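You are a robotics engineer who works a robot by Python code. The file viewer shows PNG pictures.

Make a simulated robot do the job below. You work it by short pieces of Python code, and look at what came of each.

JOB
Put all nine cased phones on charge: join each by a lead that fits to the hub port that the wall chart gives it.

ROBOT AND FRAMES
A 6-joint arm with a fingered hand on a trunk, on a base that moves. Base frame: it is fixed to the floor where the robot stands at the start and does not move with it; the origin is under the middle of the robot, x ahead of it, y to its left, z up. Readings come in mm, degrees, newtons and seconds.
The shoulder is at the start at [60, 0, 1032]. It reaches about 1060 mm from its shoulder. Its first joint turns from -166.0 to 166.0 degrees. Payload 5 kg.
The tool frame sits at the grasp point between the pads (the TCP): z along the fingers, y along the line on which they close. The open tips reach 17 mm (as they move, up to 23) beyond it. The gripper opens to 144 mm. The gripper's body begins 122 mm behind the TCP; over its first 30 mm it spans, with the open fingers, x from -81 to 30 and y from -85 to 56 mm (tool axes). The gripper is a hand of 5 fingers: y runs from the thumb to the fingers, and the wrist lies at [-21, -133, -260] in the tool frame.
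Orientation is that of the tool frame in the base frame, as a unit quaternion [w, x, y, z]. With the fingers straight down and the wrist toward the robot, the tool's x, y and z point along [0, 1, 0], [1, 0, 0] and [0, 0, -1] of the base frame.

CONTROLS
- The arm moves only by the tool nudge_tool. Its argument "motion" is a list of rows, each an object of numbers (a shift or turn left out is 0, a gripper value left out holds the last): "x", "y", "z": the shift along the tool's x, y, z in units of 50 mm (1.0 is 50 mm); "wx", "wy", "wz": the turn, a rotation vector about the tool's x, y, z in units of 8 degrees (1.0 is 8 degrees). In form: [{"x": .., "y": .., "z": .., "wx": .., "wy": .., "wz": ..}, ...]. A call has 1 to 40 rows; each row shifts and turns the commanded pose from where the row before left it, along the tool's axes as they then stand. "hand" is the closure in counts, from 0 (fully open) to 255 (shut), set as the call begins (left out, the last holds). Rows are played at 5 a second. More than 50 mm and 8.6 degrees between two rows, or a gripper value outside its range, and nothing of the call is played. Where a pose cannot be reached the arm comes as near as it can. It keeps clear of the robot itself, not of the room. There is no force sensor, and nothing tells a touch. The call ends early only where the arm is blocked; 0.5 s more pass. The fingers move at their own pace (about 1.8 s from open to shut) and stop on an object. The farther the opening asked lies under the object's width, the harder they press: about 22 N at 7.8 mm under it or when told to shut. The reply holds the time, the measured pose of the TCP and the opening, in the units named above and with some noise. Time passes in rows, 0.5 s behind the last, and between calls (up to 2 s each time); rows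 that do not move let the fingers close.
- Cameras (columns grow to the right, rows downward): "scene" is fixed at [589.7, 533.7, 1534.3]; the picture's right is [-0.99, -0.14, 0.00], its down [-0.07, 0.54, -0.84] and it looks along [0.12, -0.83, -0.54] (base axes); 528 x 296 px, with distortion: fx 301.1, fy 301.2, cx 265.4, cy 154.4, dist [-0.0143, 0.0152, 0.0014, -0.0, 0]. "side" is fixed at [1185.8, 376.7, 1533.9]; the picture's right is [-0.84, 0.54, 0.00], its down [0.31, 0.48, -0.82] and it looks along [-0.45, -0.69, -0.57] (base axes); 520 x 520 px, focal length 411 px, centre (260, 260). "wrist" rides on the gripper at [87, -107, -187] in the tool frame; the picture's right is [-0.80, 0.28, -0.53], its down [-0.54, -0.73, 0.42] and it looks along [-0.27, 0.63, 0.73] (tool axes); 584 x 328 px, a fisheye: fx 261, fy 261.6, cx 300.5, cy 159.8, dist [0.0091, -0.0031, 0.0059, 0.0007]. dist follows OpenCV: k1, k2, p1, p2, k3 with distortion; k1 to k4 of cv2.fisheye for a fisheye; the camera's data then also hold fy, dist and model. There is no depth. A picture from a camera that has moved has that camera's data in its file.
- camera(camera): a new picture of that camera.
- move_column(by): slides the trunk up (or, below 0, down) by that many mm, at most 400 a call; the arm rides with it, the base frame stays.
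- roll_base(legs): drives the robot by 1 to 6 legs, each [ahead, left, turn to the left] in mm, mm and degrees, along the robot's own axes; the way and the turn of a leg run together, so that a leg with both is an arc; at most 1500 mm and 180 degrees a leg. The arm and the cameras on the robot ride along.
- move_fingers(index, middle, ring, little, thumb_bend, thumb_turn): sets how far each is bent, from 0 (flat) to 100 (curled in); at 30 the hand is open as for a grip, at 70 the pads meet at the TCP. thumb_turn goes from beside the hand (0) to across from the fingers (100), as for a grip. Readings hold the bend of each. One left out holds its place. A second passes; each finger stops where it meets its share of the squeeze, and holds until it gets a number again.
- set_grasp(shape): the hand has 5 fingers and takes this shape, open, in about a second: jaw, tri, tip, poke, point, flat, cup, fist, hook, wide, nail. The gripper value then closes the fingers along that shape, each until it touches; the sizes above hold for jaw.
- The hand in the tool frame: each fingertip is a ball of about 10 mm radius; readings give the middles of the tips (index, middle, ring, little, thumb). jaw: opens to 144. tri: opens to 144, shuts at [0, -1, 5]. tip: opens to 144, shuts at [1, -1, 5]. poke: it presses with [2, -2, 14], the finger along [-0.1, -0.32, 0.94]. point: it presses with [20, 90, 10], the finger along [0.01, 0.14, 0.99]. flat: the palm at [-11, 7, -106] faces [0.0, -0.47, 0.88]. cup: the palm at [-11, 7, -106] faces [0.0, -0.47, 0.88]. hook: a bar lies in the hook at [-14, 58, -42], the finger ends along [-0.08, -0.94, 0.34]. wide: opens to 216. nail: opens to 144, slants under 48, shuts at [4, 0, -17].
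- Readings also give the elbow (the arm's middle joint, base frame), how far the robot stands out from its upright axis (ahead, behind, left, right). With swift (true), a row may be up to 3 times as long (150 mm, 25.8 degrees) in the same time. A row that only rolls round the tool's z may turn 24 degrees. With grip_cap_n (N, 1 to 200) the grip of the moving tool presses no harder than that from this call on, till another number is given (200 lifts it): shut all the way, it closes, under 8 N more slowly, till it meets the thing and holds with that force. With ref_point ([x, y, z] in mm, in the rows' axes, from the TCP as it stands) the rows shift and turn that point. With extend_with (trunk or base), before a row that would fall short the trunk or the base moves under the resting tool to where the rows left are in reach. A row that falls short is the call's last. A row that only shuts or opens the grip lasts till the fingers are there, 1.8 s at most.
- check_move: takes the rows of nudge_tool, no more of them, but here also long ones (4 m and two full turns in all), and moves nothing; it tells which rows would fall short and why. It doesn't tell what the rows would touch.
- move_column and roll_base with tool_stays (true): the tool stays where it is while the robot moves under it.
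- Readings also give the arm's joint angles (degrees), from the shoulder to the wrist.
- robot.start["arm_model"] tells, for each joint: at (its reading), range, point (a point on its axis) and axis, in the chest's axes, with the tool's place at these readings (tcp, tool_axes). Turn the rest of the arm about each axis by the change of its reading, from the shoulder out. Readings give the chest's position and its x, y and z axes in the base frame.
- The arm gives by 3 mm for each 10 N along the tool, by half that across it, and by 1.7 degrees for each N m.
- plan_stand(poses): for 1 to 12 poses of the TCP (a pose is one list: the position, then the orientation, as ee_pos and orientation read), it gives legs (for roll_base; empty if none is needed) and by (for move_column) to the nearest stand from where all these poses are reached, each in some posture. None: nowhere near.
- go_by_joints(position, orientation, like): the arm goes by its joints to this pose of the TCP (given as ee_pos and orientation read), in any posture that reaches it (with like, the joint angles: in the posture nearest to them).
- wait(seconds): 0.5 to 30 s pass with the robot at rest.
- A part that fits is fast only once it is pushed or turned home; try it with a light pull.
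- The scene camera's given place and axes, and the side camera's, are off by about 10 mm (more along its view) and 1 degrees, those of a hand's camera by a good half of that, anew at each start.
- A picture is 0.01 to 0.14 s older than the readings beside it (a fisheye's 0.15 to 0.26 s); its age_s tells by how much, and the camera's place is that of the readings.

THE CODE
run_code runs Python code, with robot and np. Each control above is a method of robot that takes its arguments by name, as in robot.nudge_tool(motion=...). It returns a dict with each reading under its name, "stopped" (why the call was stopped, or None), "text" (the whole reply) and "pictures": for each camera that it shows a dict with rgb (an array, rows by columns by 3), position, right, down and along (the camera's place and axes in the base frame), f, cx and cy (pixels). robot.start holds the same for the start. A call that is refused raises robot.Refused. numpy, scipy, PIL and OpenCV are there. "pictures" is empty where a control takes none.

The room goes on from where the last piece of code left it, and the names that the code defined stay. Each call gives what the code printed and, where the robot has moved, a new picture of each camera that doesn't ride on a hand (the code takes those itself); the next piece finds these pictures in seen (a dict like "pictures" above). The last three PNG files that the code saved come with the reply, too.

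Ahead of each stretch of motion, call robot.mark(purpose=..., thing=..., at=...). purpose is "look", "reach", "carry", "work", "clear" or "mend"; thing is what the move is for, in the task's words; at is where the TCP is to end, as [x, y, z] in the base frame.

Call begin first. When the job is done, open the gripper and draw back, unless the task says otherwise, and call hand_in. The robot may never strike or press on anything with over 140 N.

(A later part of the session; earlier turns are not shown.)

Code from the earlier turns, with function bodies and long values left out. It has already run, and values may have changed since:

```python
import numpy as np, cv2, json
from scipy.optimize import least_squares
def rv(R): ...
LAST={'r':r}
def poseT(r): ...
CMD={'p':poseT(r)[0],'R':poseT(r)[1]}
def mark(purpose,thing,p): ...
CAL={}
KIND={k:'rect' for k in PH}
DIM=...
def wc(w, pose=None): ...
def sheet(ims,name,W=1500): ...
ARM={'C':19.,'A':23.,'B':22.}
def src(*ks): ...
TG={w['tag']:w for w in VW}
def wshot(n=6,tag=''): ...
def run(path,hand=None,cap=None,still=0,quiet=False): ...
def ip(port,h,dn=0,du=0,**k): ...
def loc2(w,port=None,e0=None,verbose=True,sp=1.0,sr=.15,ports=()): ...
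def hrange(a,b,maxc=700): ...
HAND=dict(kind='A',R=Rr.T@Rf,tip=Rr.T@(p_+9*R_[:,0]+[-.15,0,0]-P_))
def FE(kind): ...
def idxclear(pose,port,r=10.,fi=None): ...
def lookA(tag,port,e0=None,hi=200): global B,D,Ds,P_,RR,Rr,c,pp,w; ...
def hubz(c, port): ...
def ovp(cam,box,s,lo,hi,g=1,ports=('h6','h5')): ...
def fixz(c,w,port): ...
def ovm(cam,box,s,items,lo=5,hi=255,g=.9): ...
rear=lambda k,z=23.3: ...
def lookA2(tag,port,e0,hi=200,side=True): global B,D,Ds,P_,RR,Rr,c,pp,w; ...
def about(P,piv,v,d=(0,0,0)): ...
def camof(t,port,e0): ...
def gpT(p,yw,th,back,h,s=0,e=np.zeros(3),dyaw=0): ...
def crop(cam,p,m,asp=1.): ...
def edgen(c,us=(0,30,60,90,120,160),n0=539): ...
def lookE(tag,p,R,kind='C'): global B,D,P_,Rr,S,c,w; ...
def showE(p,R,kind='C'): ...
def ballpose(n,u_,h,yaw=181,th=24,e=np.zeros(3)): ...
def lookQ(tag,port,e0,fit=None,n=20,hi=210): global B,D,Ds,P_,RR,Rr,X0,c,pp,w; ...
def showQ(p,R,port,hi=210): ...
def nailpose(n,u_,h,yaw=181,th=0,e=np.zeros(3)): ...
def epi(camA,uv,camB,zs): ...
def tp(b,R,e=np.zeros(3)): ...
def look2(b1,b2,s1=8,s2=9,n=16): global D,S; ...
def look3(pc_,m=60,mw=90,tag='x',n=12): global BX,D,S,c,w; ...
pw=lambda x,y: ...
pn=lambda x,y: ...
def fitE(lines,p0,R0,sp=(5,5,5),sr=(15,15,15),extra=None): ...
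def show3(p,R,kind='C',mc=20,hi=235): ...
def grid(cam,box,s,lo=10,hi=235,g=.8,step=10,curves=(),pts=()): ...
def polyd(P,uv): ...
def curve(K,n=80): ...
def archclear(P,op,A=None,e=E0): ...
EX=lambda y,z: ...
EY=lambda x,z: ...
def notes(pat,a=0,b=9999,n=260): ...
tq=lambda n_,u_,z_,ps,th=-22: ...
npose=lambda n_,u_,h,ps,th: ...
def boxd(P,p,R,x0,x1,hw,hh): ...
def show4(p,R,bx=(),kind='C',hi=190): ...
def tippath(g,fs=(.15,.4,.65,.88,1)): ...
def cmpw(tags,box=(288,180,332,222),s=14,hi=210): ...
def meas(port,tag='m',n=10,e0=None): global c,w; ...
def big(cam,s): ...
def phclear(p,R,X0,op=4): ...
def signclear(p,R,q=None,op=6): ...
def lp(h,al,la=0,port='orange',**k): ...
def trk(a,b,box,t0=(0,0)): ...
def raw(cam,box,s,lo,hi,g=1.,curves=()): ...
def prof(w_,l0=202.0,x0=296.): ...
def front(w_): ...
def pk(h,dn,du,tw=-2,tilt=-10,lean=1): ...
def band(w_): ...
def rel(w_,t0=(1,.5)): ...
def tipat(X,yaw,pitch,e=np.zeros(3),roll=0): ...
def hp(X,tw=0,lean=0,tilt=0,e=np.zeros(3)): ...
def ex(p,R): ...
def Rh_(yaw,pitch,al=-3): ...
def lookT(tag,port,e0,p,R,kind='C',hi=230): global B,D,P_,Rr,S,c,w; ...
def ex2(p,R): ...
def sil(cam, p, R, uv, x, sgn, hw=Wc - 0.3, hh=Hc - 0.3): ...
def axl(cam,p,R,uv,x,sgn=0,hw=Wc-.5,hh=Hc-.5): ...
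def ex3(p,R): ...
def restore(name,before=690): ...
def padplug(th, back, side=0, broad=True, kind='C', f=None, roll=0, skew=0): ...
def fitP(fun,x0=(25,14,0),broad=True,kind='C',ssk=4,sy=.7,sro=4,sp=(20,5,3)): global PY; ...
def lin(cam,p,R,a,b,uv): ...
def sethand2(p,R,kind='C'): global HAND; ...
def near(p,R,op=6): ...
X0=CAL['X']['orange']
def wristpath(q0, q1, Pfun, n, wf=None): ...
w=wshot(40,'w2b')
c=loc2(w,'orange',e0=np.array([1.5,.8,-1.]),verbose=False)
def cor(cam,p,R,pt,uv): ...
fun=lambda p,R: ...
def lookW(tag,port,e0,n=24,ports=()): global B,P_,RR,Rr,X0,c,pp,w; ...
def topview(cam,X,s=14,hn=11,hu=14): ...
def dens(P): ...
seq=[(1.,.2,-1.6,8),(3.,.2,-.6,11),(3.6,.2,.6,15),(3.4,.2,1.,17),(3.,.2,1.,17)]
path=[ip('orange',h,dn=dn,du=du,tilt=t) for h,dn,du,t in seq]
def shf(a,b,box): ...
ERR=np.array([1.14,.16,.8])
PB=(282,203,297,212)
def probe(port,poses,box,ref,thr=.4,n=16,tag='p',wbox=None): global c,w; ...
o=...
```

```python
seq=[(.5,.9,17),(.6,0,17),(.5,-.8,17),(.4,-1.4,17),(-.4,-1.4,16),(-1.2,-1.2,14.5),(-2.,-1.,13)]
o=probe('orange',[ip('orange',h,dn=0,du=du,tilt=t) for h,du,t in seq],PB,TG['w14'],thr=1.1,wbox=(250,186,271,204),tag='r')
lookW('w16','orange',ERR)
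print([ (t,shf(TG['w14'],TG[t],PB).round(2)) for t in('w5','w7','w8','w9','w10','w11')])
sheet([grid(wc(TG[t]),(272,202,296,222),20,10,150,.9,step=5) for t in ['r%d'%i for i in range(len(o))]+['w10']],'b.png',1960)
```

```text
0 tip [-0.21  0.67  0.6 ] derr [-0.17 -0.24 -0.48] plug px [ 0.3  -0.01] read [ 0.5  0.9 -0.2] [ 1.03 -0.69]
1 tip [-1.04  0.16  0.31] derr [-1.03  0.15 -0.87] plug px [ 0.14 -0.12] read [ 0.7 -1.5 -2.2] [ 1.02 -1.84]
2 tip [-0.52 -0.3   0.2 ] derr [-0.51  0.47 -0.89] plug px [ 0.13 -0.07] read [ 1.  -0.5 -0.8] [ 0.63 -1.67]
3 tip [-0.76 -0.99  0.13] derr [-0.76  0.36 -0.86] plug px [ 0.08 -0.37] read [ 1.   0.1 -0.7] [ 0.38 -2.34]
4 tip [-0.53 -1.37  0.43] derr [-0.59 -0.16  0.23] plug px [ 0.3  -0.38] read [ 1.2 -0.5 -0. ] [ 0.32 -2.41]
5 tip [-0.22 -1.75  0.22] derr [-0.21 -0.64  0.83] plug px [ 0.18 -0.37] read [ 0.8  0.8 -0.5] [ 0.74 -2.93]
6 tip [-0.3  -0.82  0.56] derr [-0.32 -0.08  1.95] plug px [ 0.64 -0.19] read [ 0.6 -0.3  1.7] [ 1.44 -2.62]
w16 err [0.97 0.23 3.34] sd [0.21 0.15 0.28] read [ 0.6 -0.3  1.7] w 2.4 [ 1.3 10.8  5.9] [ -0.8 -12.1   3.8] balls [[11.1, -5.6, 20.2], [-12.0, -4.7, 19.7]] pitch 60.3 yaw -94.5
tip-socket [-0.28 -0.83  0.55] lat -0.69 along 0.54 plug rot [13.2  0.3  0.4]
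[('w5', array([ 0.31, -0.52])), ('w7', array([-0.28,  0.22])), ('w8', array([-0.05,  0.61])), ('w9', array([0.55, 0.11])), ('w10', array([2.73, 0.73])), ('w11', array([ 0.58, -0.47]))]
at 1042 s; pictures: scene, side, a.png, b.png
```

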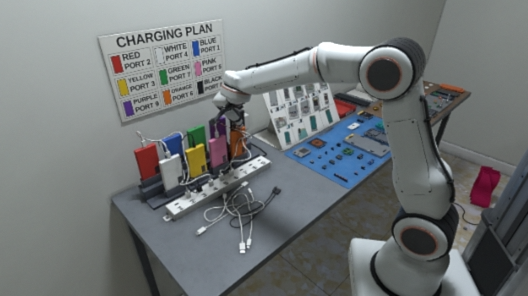

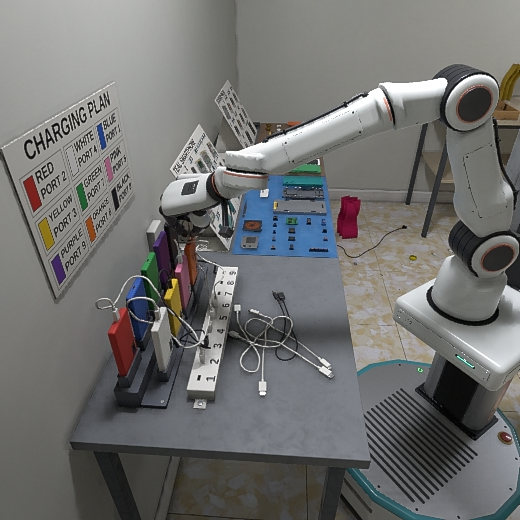

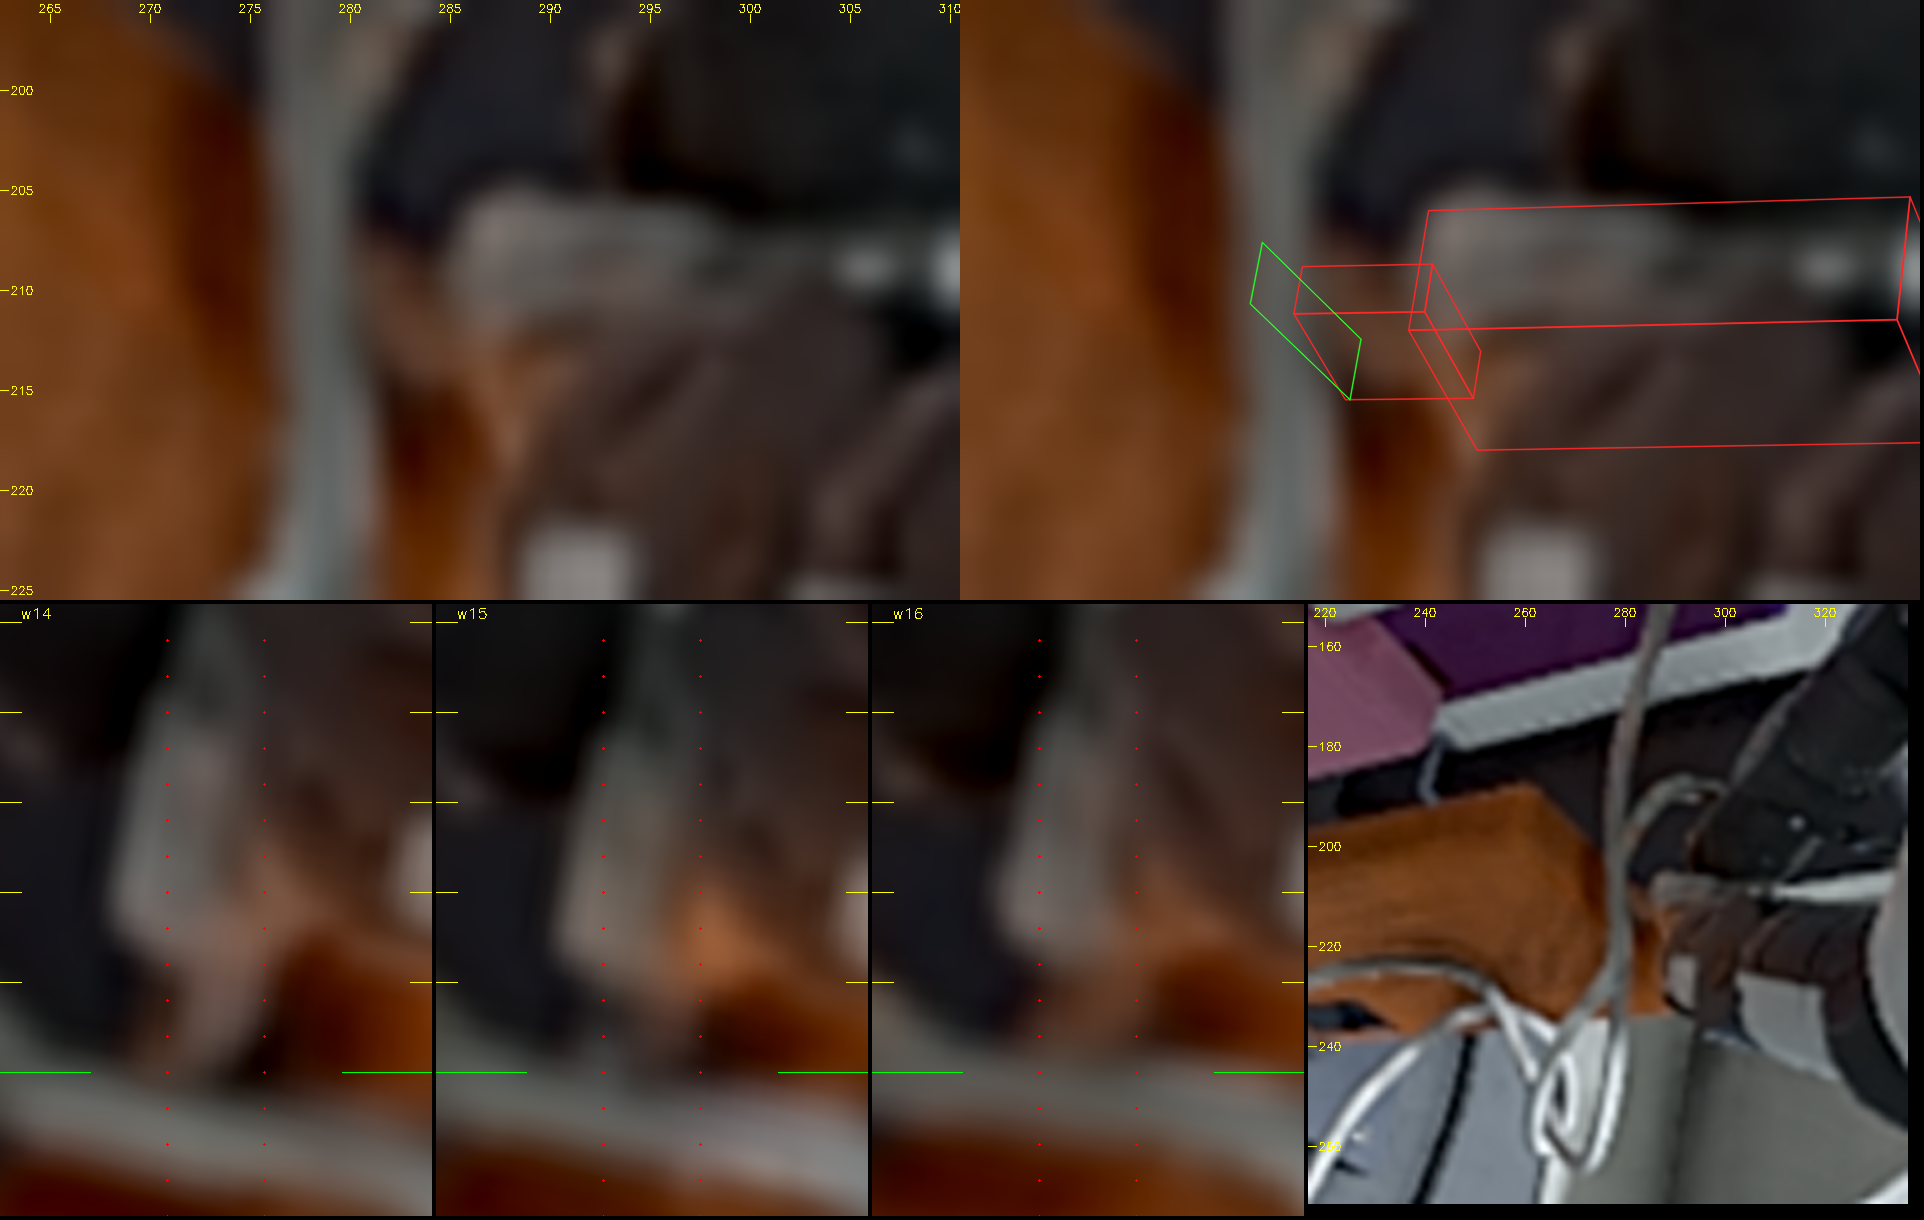

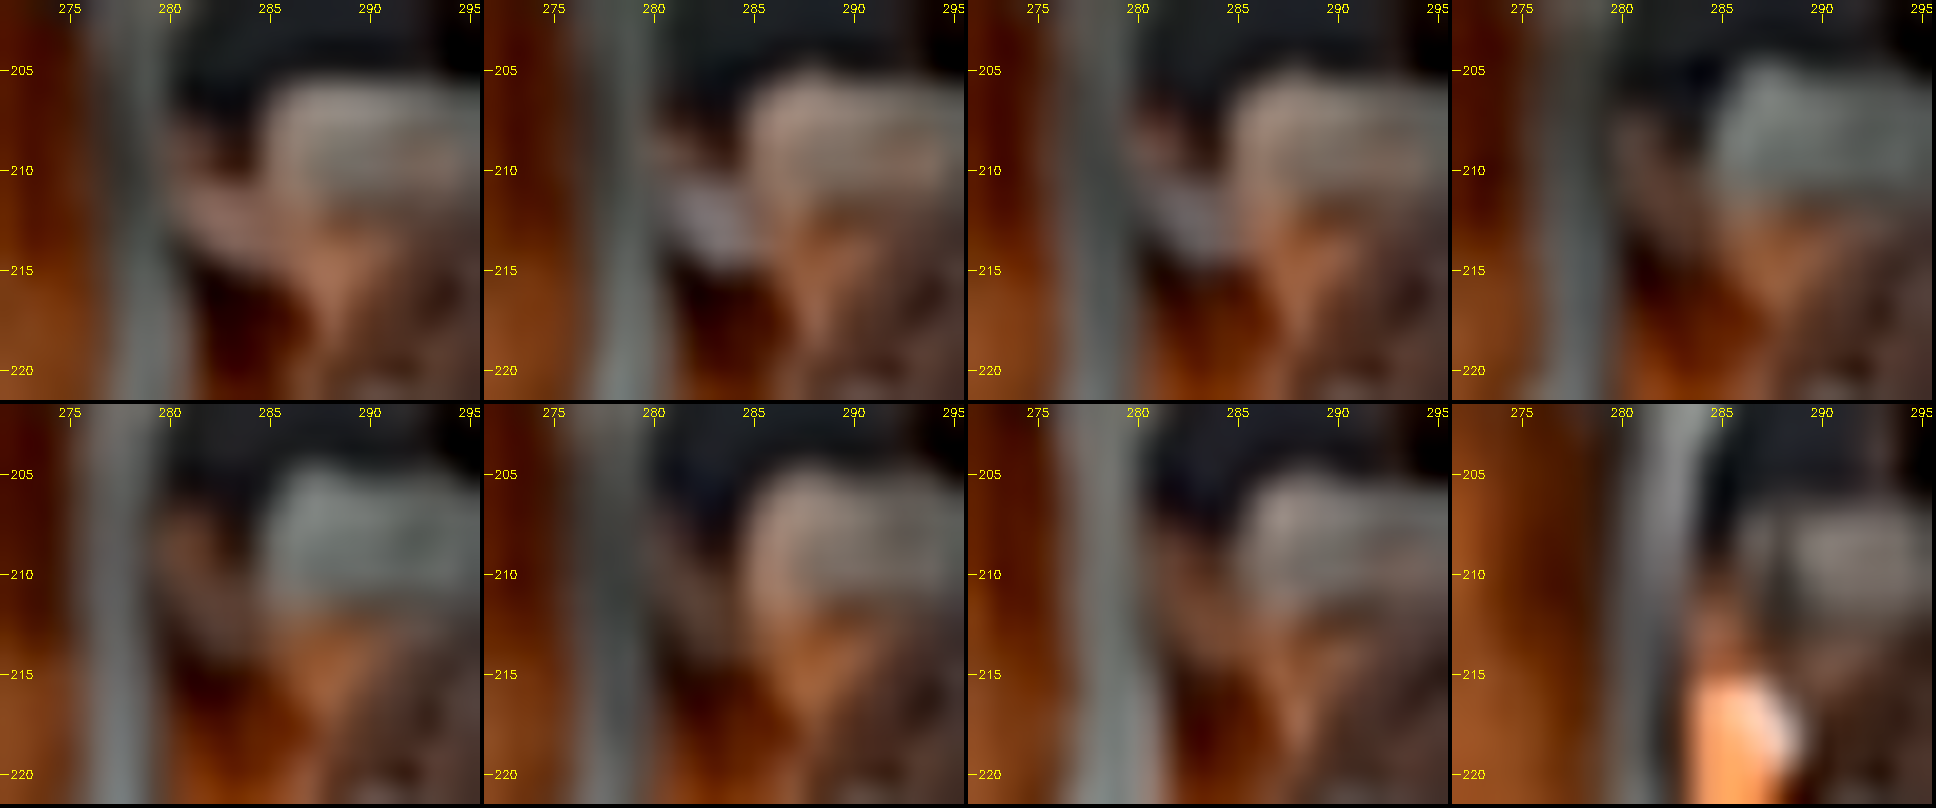

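```python
def seek(port,poses,box,ref,zin,n=16,tag='s',wbox=None):
    global w,c
    e0=ERR; out=[]
    for i,g in enumerate(poses):
        run(g if isinstance(g,list) else [g],quiet=True); w=wshot(n,'%s%d'%(tag,i)); c=loc2(w,port,e0=e0,verbose=False); s=shf(ref,w,box); P,R=c['pose']; o=P+R@HAND['tip']-CAL['X'][port]; rd=poseT(LAST['r'])[0]-CMD['p']
        print(i,'tip',o.round(2),'err',c['err'].round(2),'plug px',s.round(2),'read',rd.round(1),'z',round(o[2]+s[0],2)); out.append((o,s,rd))
        if o[2]+s[0]<zin: print('dropped'); break
    return out
ERR=np.array([1.,.2,.3])
G=lambda h,dn,du,t,tw:ip('orange',h,dn=dn,du=du,tilt=t,tw=tw)
seq=[[G(-.2,-.3,-.6,13,0),G(.3,-.3,-.3,13,2),G(-.2,-.4,-.3,13,4),G(-1.,-.4,-.3,12,4)],[G(0,-.5,-.3,12,6),G(-.3,-.6,-.3,12,8),G(-1.,-.6,-.3,12,8)],[G(0,-.3,-.3,12,4),G(0,0,-.3,12,0),G(0,.1,-.3,12,-3),G(-1.,.1,-.3,12,-4)],[G(0,.2,-.3,12,-6),G(-.3,.3,-.3,12,-8),G(-1.,.3,-.3,12,-8)]]
o=seek('orange',seq,PB,TG['w14'],-.35)
lookW('w17','orange',ERR)
sheet([grid(wc(TG[t]),(272,202,296,222),20,10,150,.9,step=5) for t in ['s%d'%i for i in range(len(o))]],'b.png',1960)
```

```text
0 tip [-0.45 -0.62  0.17] err [1.01 0.03 1.48] plug px [ 0.35 -0.19] read [ 0.7 -0.8  0.7] z 0.53
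1 tip [-0.46 -0.7   0.14] err [ 1.24 -0.11  1.45] plug px [ 0.29 -0.35] read [ 1.3  0.7 -0.4] z 0.43
2 tip [-0.42 -0.49  0.39] err [0.63 0.15 1.7 ] plug px [-0.86 -0.15] read [-0.4  0.7 -0.7] z -0.48
dropped
w17 err [0.64 0.15 1.69] sd [0.21 0.15 0.26] read [-0.4  0.7 -0.7] w 2.4 [ 1.3 10.8  5.9] [ -1.4 -12.2   3.7] balls [[10.8, -5.5, 20.1], [-12.4, -3.4, 20.1]] pitch 58.8 yaw -98.1
tip-socket [-0.41 -0.49  0.38] lat -0.59 along 0.23 plug rot [11.7  0.4 -3.5]
at 1045 s; pictures: scene, side, a.png, b.png
```

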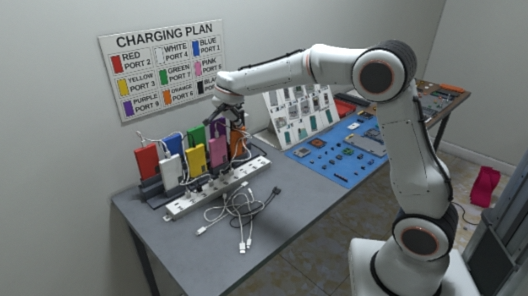

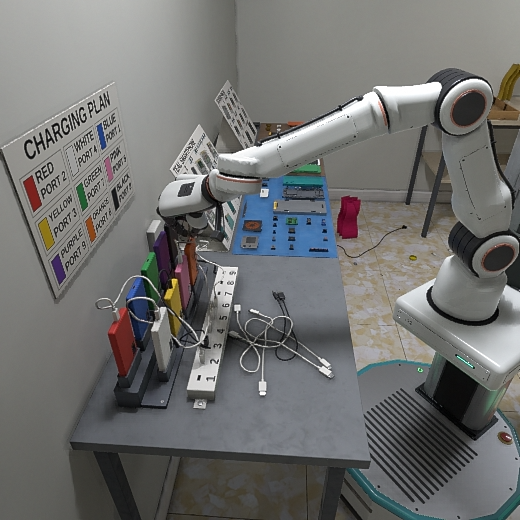

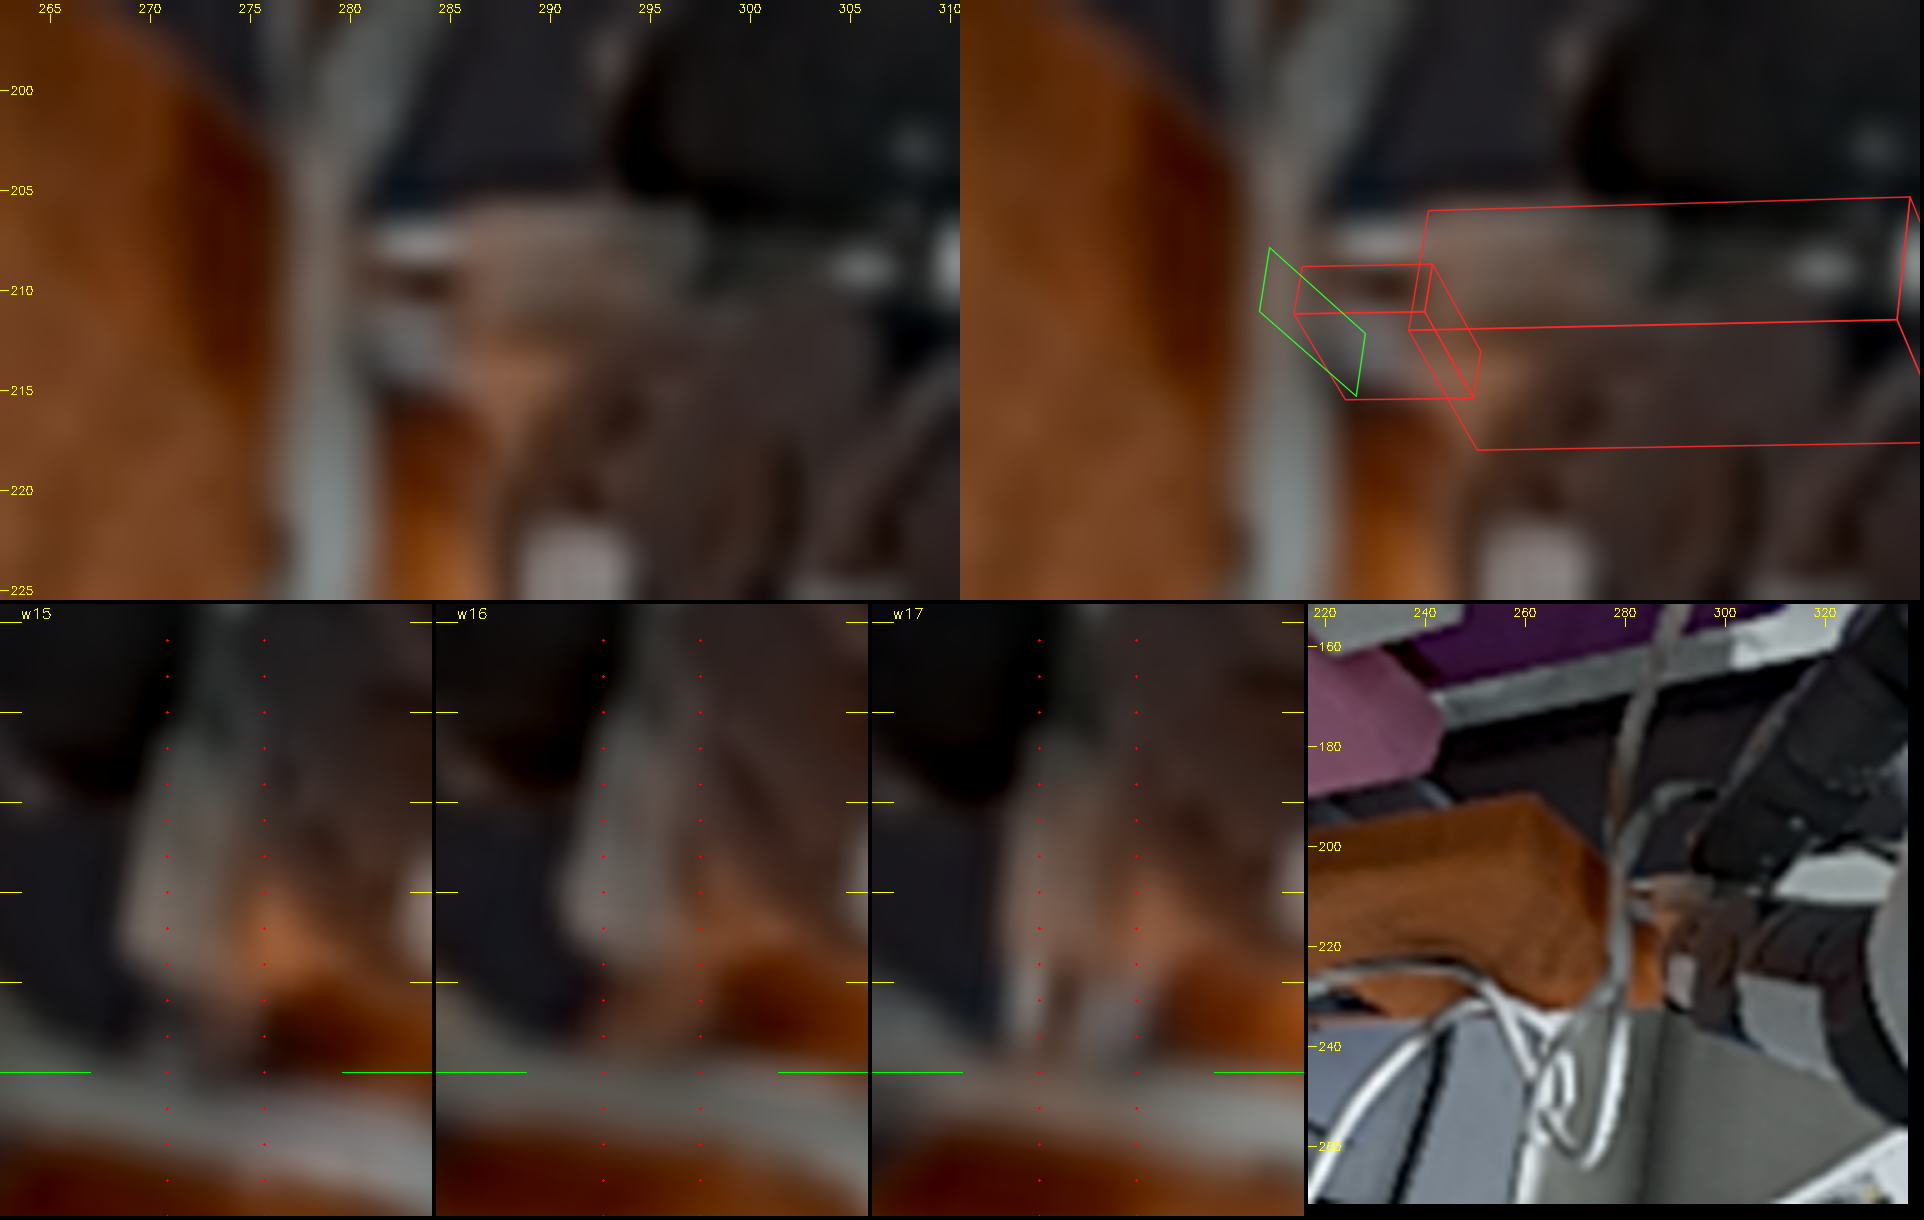

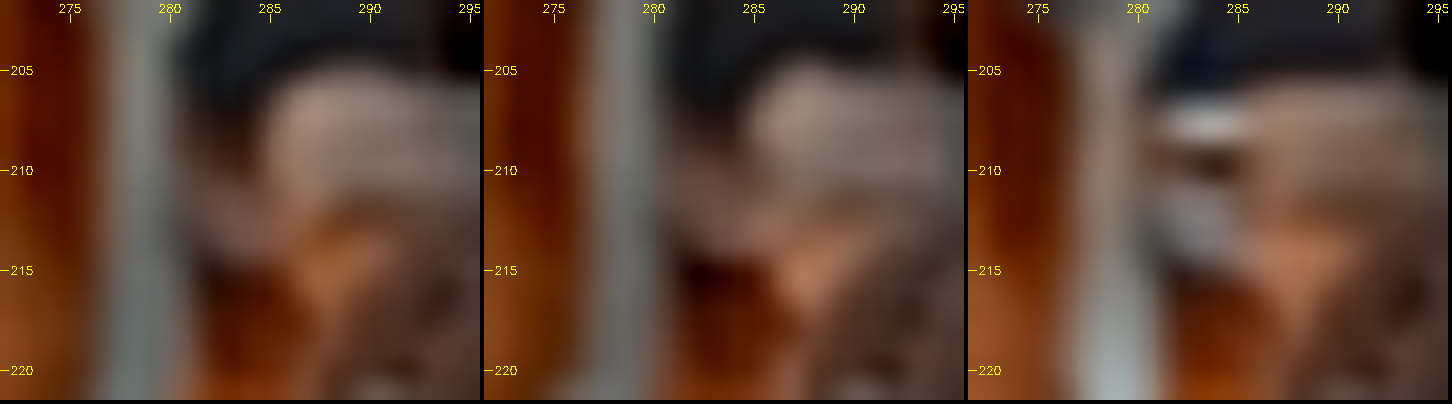

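```python
def seek(port,poses,box,ref,zin,n=20,tag='s',wbox=None):
    global w,c
    e0=ERR; out=[]
    for i,g in enumerate(poses):
        run(g if isinstance(g,list) else [g],quiet=True); w=wshot(n,'%s%d'%(tag,i)); c=loc2(w,port,e0=e0+[0,0,.6],verbose=False); s=shf(ref,w,box); P,R=c['pose']; o=P+R@HAND['tip']-CAL['X'][port]; rd=poseT(LAST['r'])[0]-CMD['p']
        print(i,'tip',o.round(2),'err',c['err'].round(2),'plug px',s.round(2),'read',rd.round(1)); out.append((o,s,rd))
        if o[2]<zin: print('dropped'); break
    return out
ERR=np.array([.9,.1,.3])
pts=[(.55,0.),(1.1,-.7),(1.65,-1.4),(2.2,-2.1),(-1.,1.4),(-1.55,2.1)]
seq=[]; pr=(-.3,-.3)
for dn,du in pts:
    seq.append([G(1.2,*pr,15,1),G(2.6,(pr[0]+dn)/2,(pr[1]+du)/2,16,2),G(2.6,dn,du,17,2),G(1.4,dn,du,17,2),G(0,dn,du,17,2),G(-1.4,dn,du,17,2)]); pr=(dn,du)
o=seek('orange',seq,(283,204,297,213),TG['w14'],-.75,tag='t')
lookW('w18','orange',ERR)
sheet([grid(wc(TG[t]),(272,202,296,222),20,10,150,.9,step=5) for t in ['t%d'%i for i in range(len(o))]],'b.png',1960)
```

```text
0 tip [-0.03 -0.89  0.78] err [ 0.42 -0.6   2.51] plug px [-0.04 -0.19] read [ 1.  -0.3 -0.2]
1 tip [ 0.32 -1.89  1.14] err [ 0.24 -0.93  2.86] plug px [-0.06 -0.03] read [ 0.9  0.5 -0.2]
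2 tip [ 1.15 -1.78  0.82] err [ 0.49 -0.14  2.54] plug px [-0.13  0.82] read [ 0.8 -0.1 -0.5]
3 tip [ 1.74 -2.14  0.27] err [0.52 0.24 1.99] plug px [0.37 0.74] read [-0.7  0.2  1.7]
4 tip [-1.64  0.98  1.88] err [ 0.33 -0.19  3.6 ] plug px [0.24 0.3 ] read [0.5 0.6 1.3]
5 tip [-2.33  1.69  1.79] err [ 0.22 -0.22  3.51] plug px [0.77 0.25] read [ 0.3 -0.8  1.8]
w18 err [ 0.24 -0.23  3.5 ] sd [0.21 0.15 0.26] read [ 0.3 -0.8  1.8] w 2.4 [ 2.4 10.5  6. ] [ -1.4 -12.2   3.7] balls [[9.0, -2.9, 20.6], [-14.1, -4.3, 20.9]] pitch 63.7 yaw -92.8
tip-socket [-2.32  1.68  1.79] lat -0.82 along -2.74 plug rot [16.8  0.3  2.6]
at 1054 s; pictures: scene, side, a.png, b.png
```

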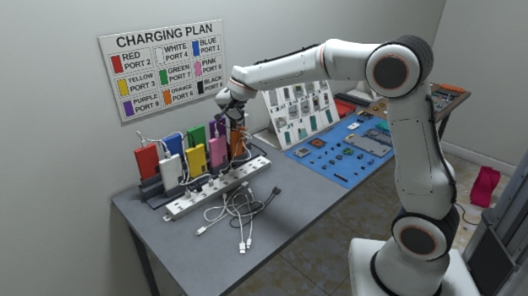

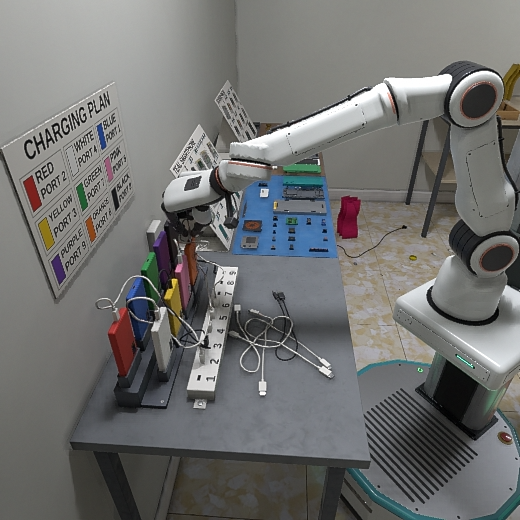

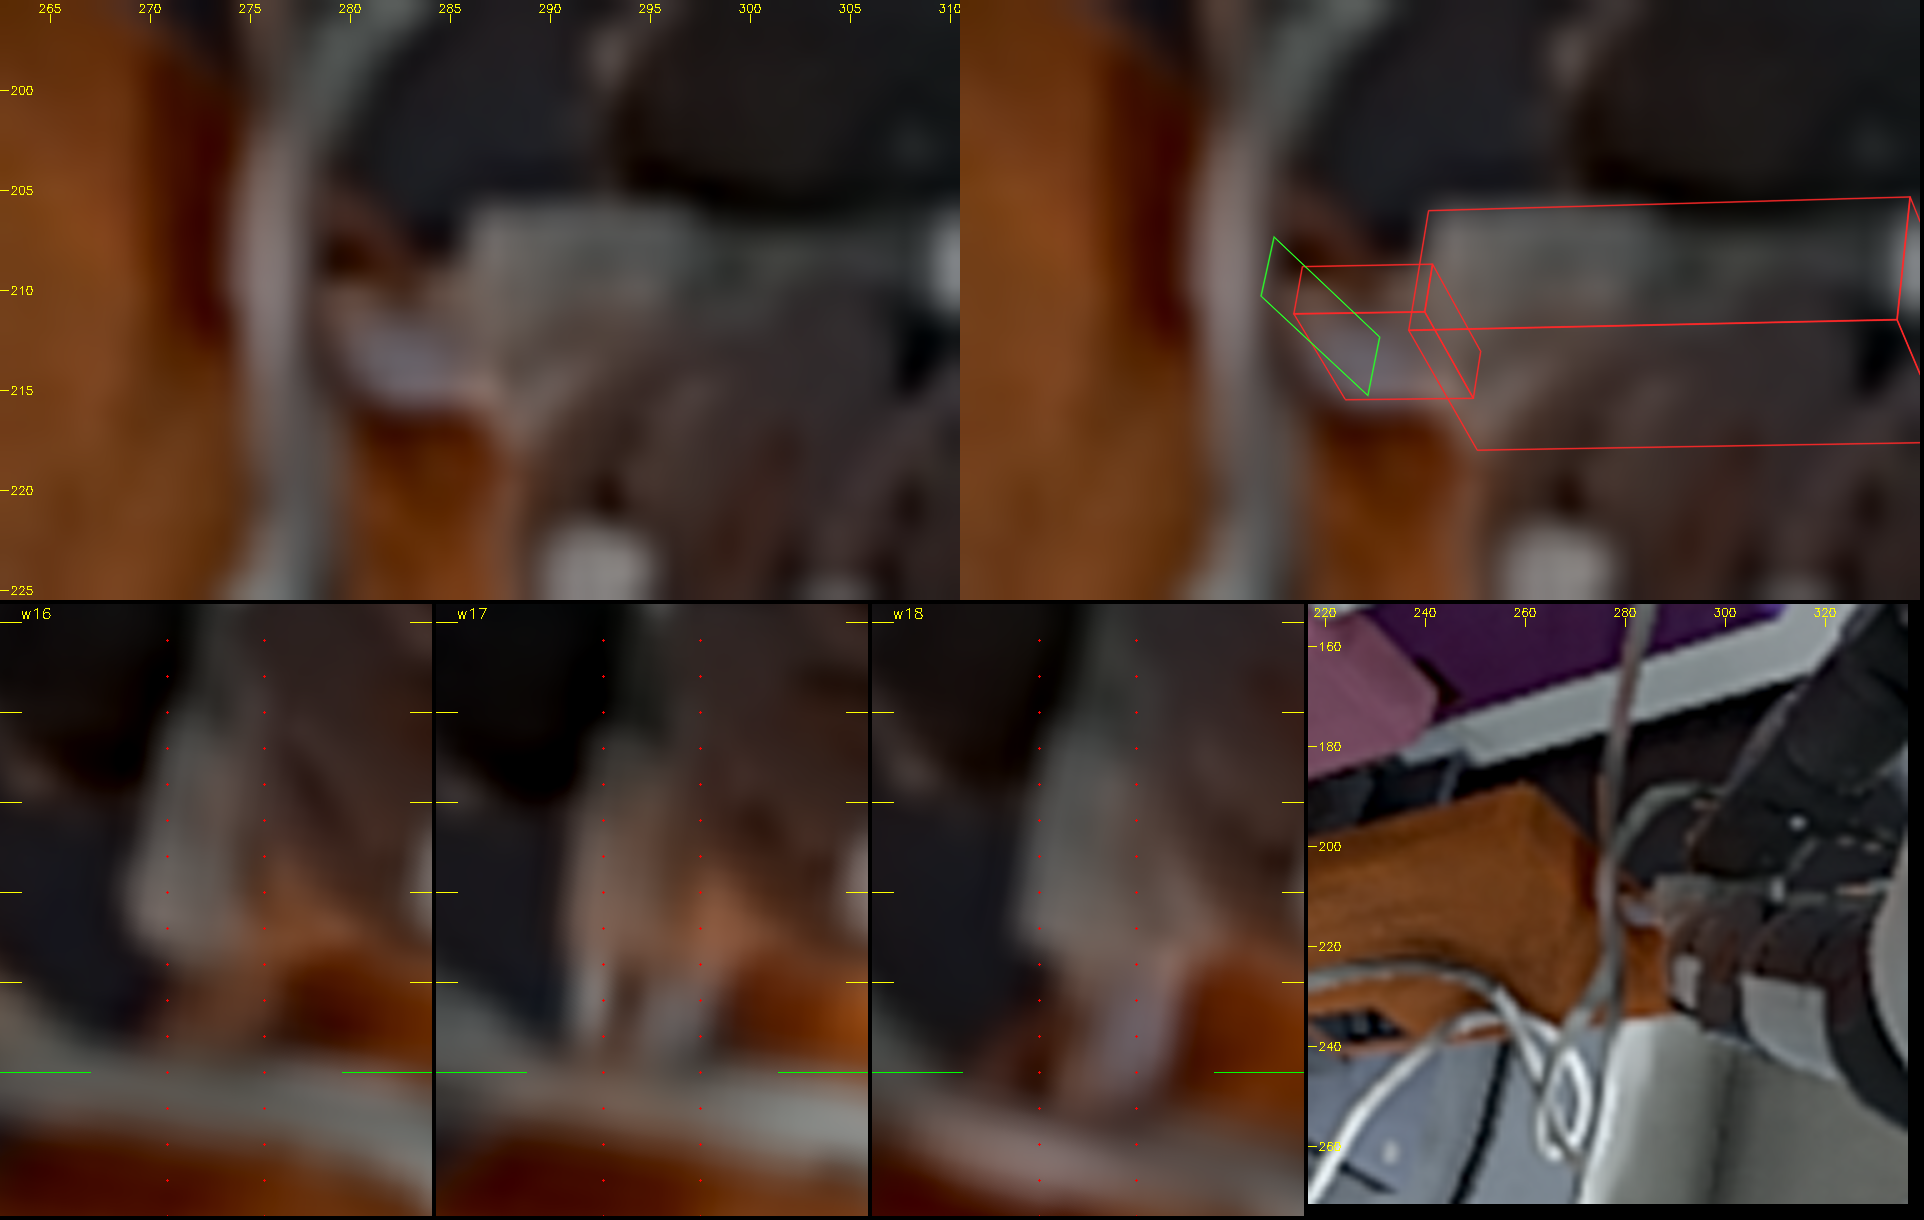

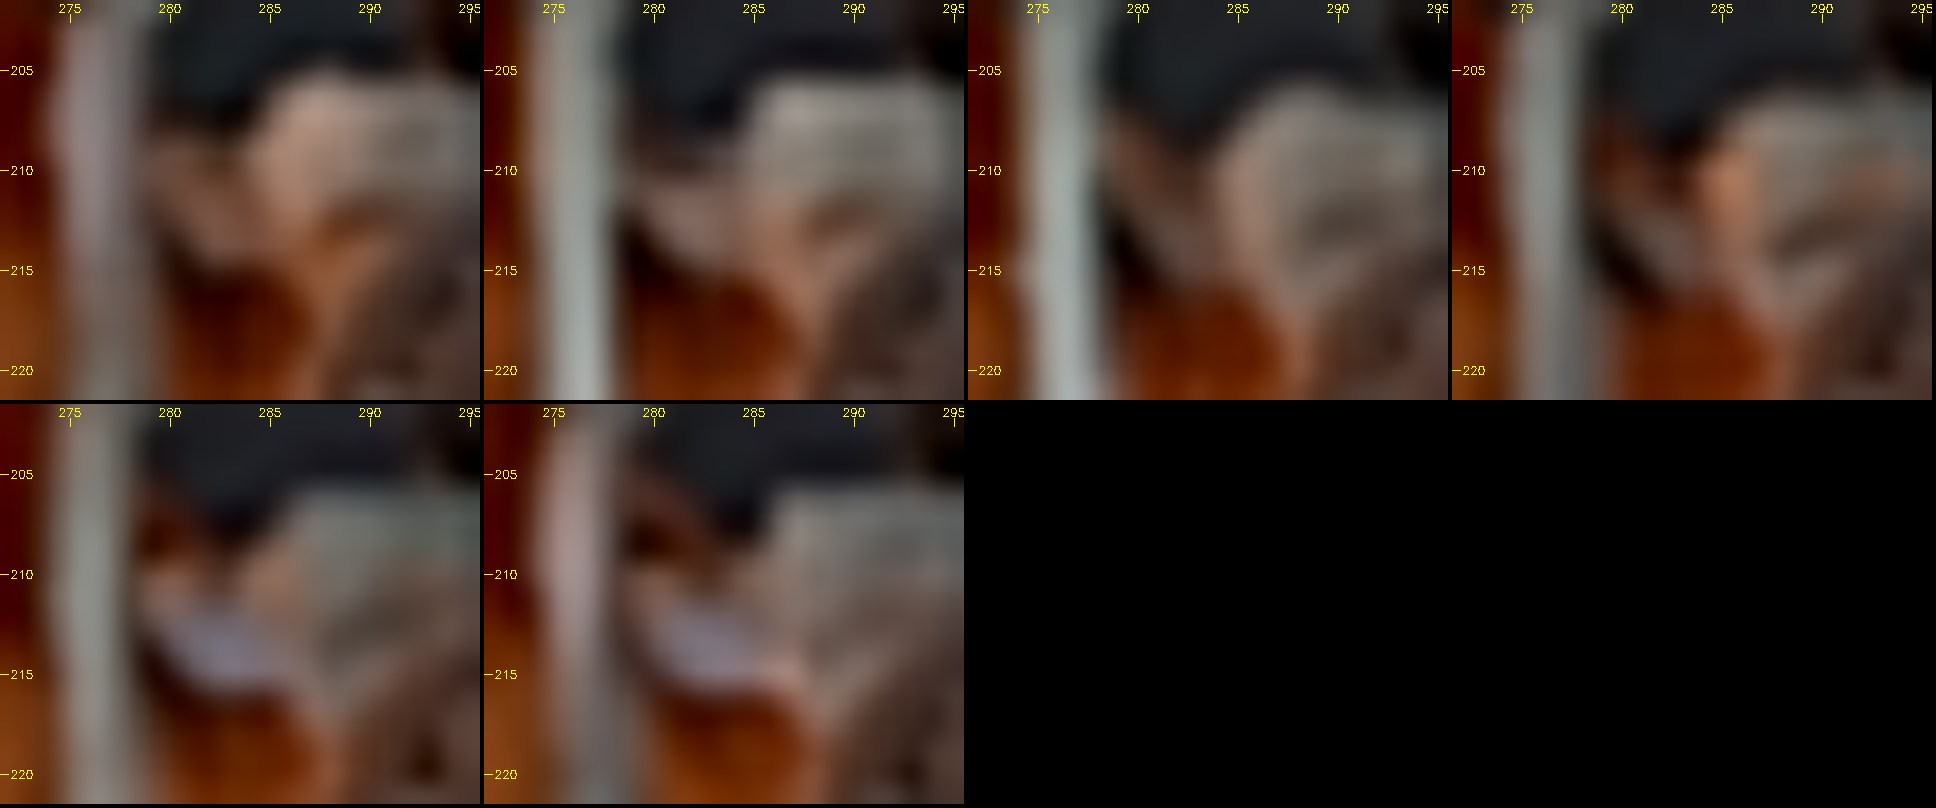

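```python
run([G(1.5,-1.5,2,17,2),G(3.6,-1.2,1.6,15,2),G(4.6,-.4,1.,12,2),G(4.5,0,.6,10,2),G(4.2,0,.6,10,2)],still=1,quiet=True); lookW('w19','orange',ERR)
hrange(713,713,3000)
for k in ['red','white','pink','orange','green','black','blue']: print(k,KIND[k],CAL['X'][k].round(1))
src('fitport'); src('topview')
```

```text
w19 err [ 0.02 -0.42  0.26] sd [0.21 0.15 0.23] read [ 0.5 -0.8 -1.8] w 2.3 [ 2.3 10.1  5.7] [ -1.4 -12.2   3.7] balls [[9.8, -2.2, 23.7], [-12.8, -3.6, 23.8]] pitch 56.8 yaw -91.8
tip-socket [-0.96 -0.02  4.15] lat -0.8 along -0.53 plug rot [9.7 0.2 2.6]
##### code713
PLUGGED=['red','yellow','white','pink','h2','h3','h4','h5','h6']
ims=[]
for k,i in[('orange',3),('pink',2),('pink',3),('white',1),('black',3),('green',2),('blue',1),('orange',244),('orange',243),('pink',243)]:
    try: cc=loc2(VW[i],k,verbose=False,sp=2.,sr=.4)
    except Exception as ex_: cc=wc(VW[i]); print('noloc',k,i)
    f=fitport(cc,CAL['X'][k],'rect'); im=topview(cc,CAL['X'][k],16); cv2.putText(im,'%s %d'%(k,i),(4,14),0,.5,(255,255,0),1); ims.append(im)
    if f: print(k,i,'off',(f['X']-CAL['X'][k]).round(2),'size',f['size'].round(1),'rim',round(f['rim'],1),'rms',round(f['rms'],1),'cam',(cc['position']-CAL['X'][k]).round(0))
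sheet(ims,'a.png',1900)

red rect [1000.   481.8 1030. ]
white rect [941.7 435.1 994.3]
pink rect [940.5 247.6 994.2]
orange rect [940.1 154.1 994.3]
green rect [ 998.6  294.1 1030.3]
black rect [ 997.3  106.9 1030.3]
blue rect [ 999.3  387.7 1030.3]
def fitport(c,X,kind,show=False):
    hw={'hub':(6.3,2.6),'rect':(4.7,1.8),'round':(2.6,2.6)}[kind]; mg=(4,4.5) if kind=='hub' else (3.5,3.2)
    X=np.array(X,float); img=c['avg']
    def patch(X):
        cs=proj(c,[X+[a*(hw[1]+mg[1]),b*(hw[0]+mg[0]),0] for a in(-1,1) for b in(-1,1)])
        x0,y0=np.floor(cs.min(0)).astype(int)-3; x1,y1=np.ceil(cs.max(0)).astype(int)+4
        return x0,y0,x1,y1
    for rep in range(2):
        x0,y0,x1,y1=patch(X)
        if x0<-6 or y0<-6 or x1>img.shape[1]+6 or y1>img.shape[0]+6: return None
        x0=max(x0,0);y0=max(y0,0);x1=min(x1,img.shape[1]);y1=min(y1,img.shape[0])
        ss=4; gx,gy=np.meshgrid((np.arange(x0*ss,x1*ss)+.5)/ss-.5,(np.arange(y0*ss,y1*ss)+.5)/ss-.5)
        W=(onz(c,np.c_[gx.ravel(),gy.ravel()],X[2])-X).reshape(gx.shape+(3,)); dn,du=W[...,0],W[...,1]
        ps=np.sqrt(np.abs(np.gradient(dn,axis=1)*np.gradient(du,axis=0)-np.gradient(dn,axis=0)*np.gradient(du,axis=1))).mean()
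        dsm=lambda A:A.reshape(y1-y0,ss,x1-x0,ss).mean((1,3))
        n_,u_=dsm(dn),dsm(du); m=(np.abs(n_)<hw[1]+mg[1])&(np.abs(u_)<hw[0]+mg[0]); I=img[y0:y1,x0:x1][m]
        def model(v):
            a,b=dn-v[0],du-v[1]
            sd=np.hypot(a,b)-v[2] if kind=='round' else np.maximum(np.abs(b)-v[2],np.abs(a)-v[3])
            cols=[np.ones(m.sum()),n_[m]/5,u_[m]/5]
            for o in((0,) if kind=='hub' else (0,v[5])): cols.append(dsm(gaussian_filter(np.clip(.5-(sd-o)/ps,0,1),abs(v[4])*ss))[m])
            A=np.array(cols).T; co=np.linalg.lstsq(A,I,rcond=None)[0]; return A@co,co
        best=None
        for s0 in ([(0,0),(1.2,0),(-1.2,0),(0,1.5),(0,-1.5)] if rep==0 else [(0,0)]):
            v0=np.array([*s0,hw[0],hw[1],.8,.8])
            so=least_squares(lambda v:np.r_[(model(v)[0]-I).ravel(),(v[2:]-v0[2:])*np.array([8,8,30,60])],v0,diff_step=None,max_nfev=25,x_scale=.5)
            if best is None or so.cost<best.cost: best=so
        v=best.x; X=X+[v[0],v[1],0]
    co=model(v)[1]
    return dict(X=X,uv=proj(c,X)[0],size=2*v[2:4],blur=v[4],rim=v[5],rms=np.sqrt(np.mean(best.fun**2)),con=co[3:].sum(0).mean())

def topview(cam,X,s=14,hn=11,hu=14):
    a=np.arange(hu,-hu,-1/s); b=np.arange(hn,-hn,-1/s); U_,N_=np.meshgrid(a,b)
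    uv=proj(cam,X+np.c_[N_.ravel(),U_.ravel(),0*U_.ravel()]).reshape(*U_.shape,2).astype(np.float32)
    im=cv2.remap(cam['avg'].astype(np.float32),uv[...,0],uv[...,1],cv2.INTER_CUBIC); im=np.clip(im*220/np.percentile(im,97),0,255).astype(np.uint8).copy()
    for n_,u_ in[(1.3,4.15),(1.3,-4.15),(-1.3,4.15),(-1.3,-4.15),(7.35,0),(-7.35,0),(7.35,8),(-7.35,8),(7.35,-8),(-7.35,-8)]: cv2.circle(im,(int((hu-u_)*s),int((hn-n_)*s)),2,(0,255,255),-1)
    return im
at 1055 s; pictures: scene, side, a.png
```

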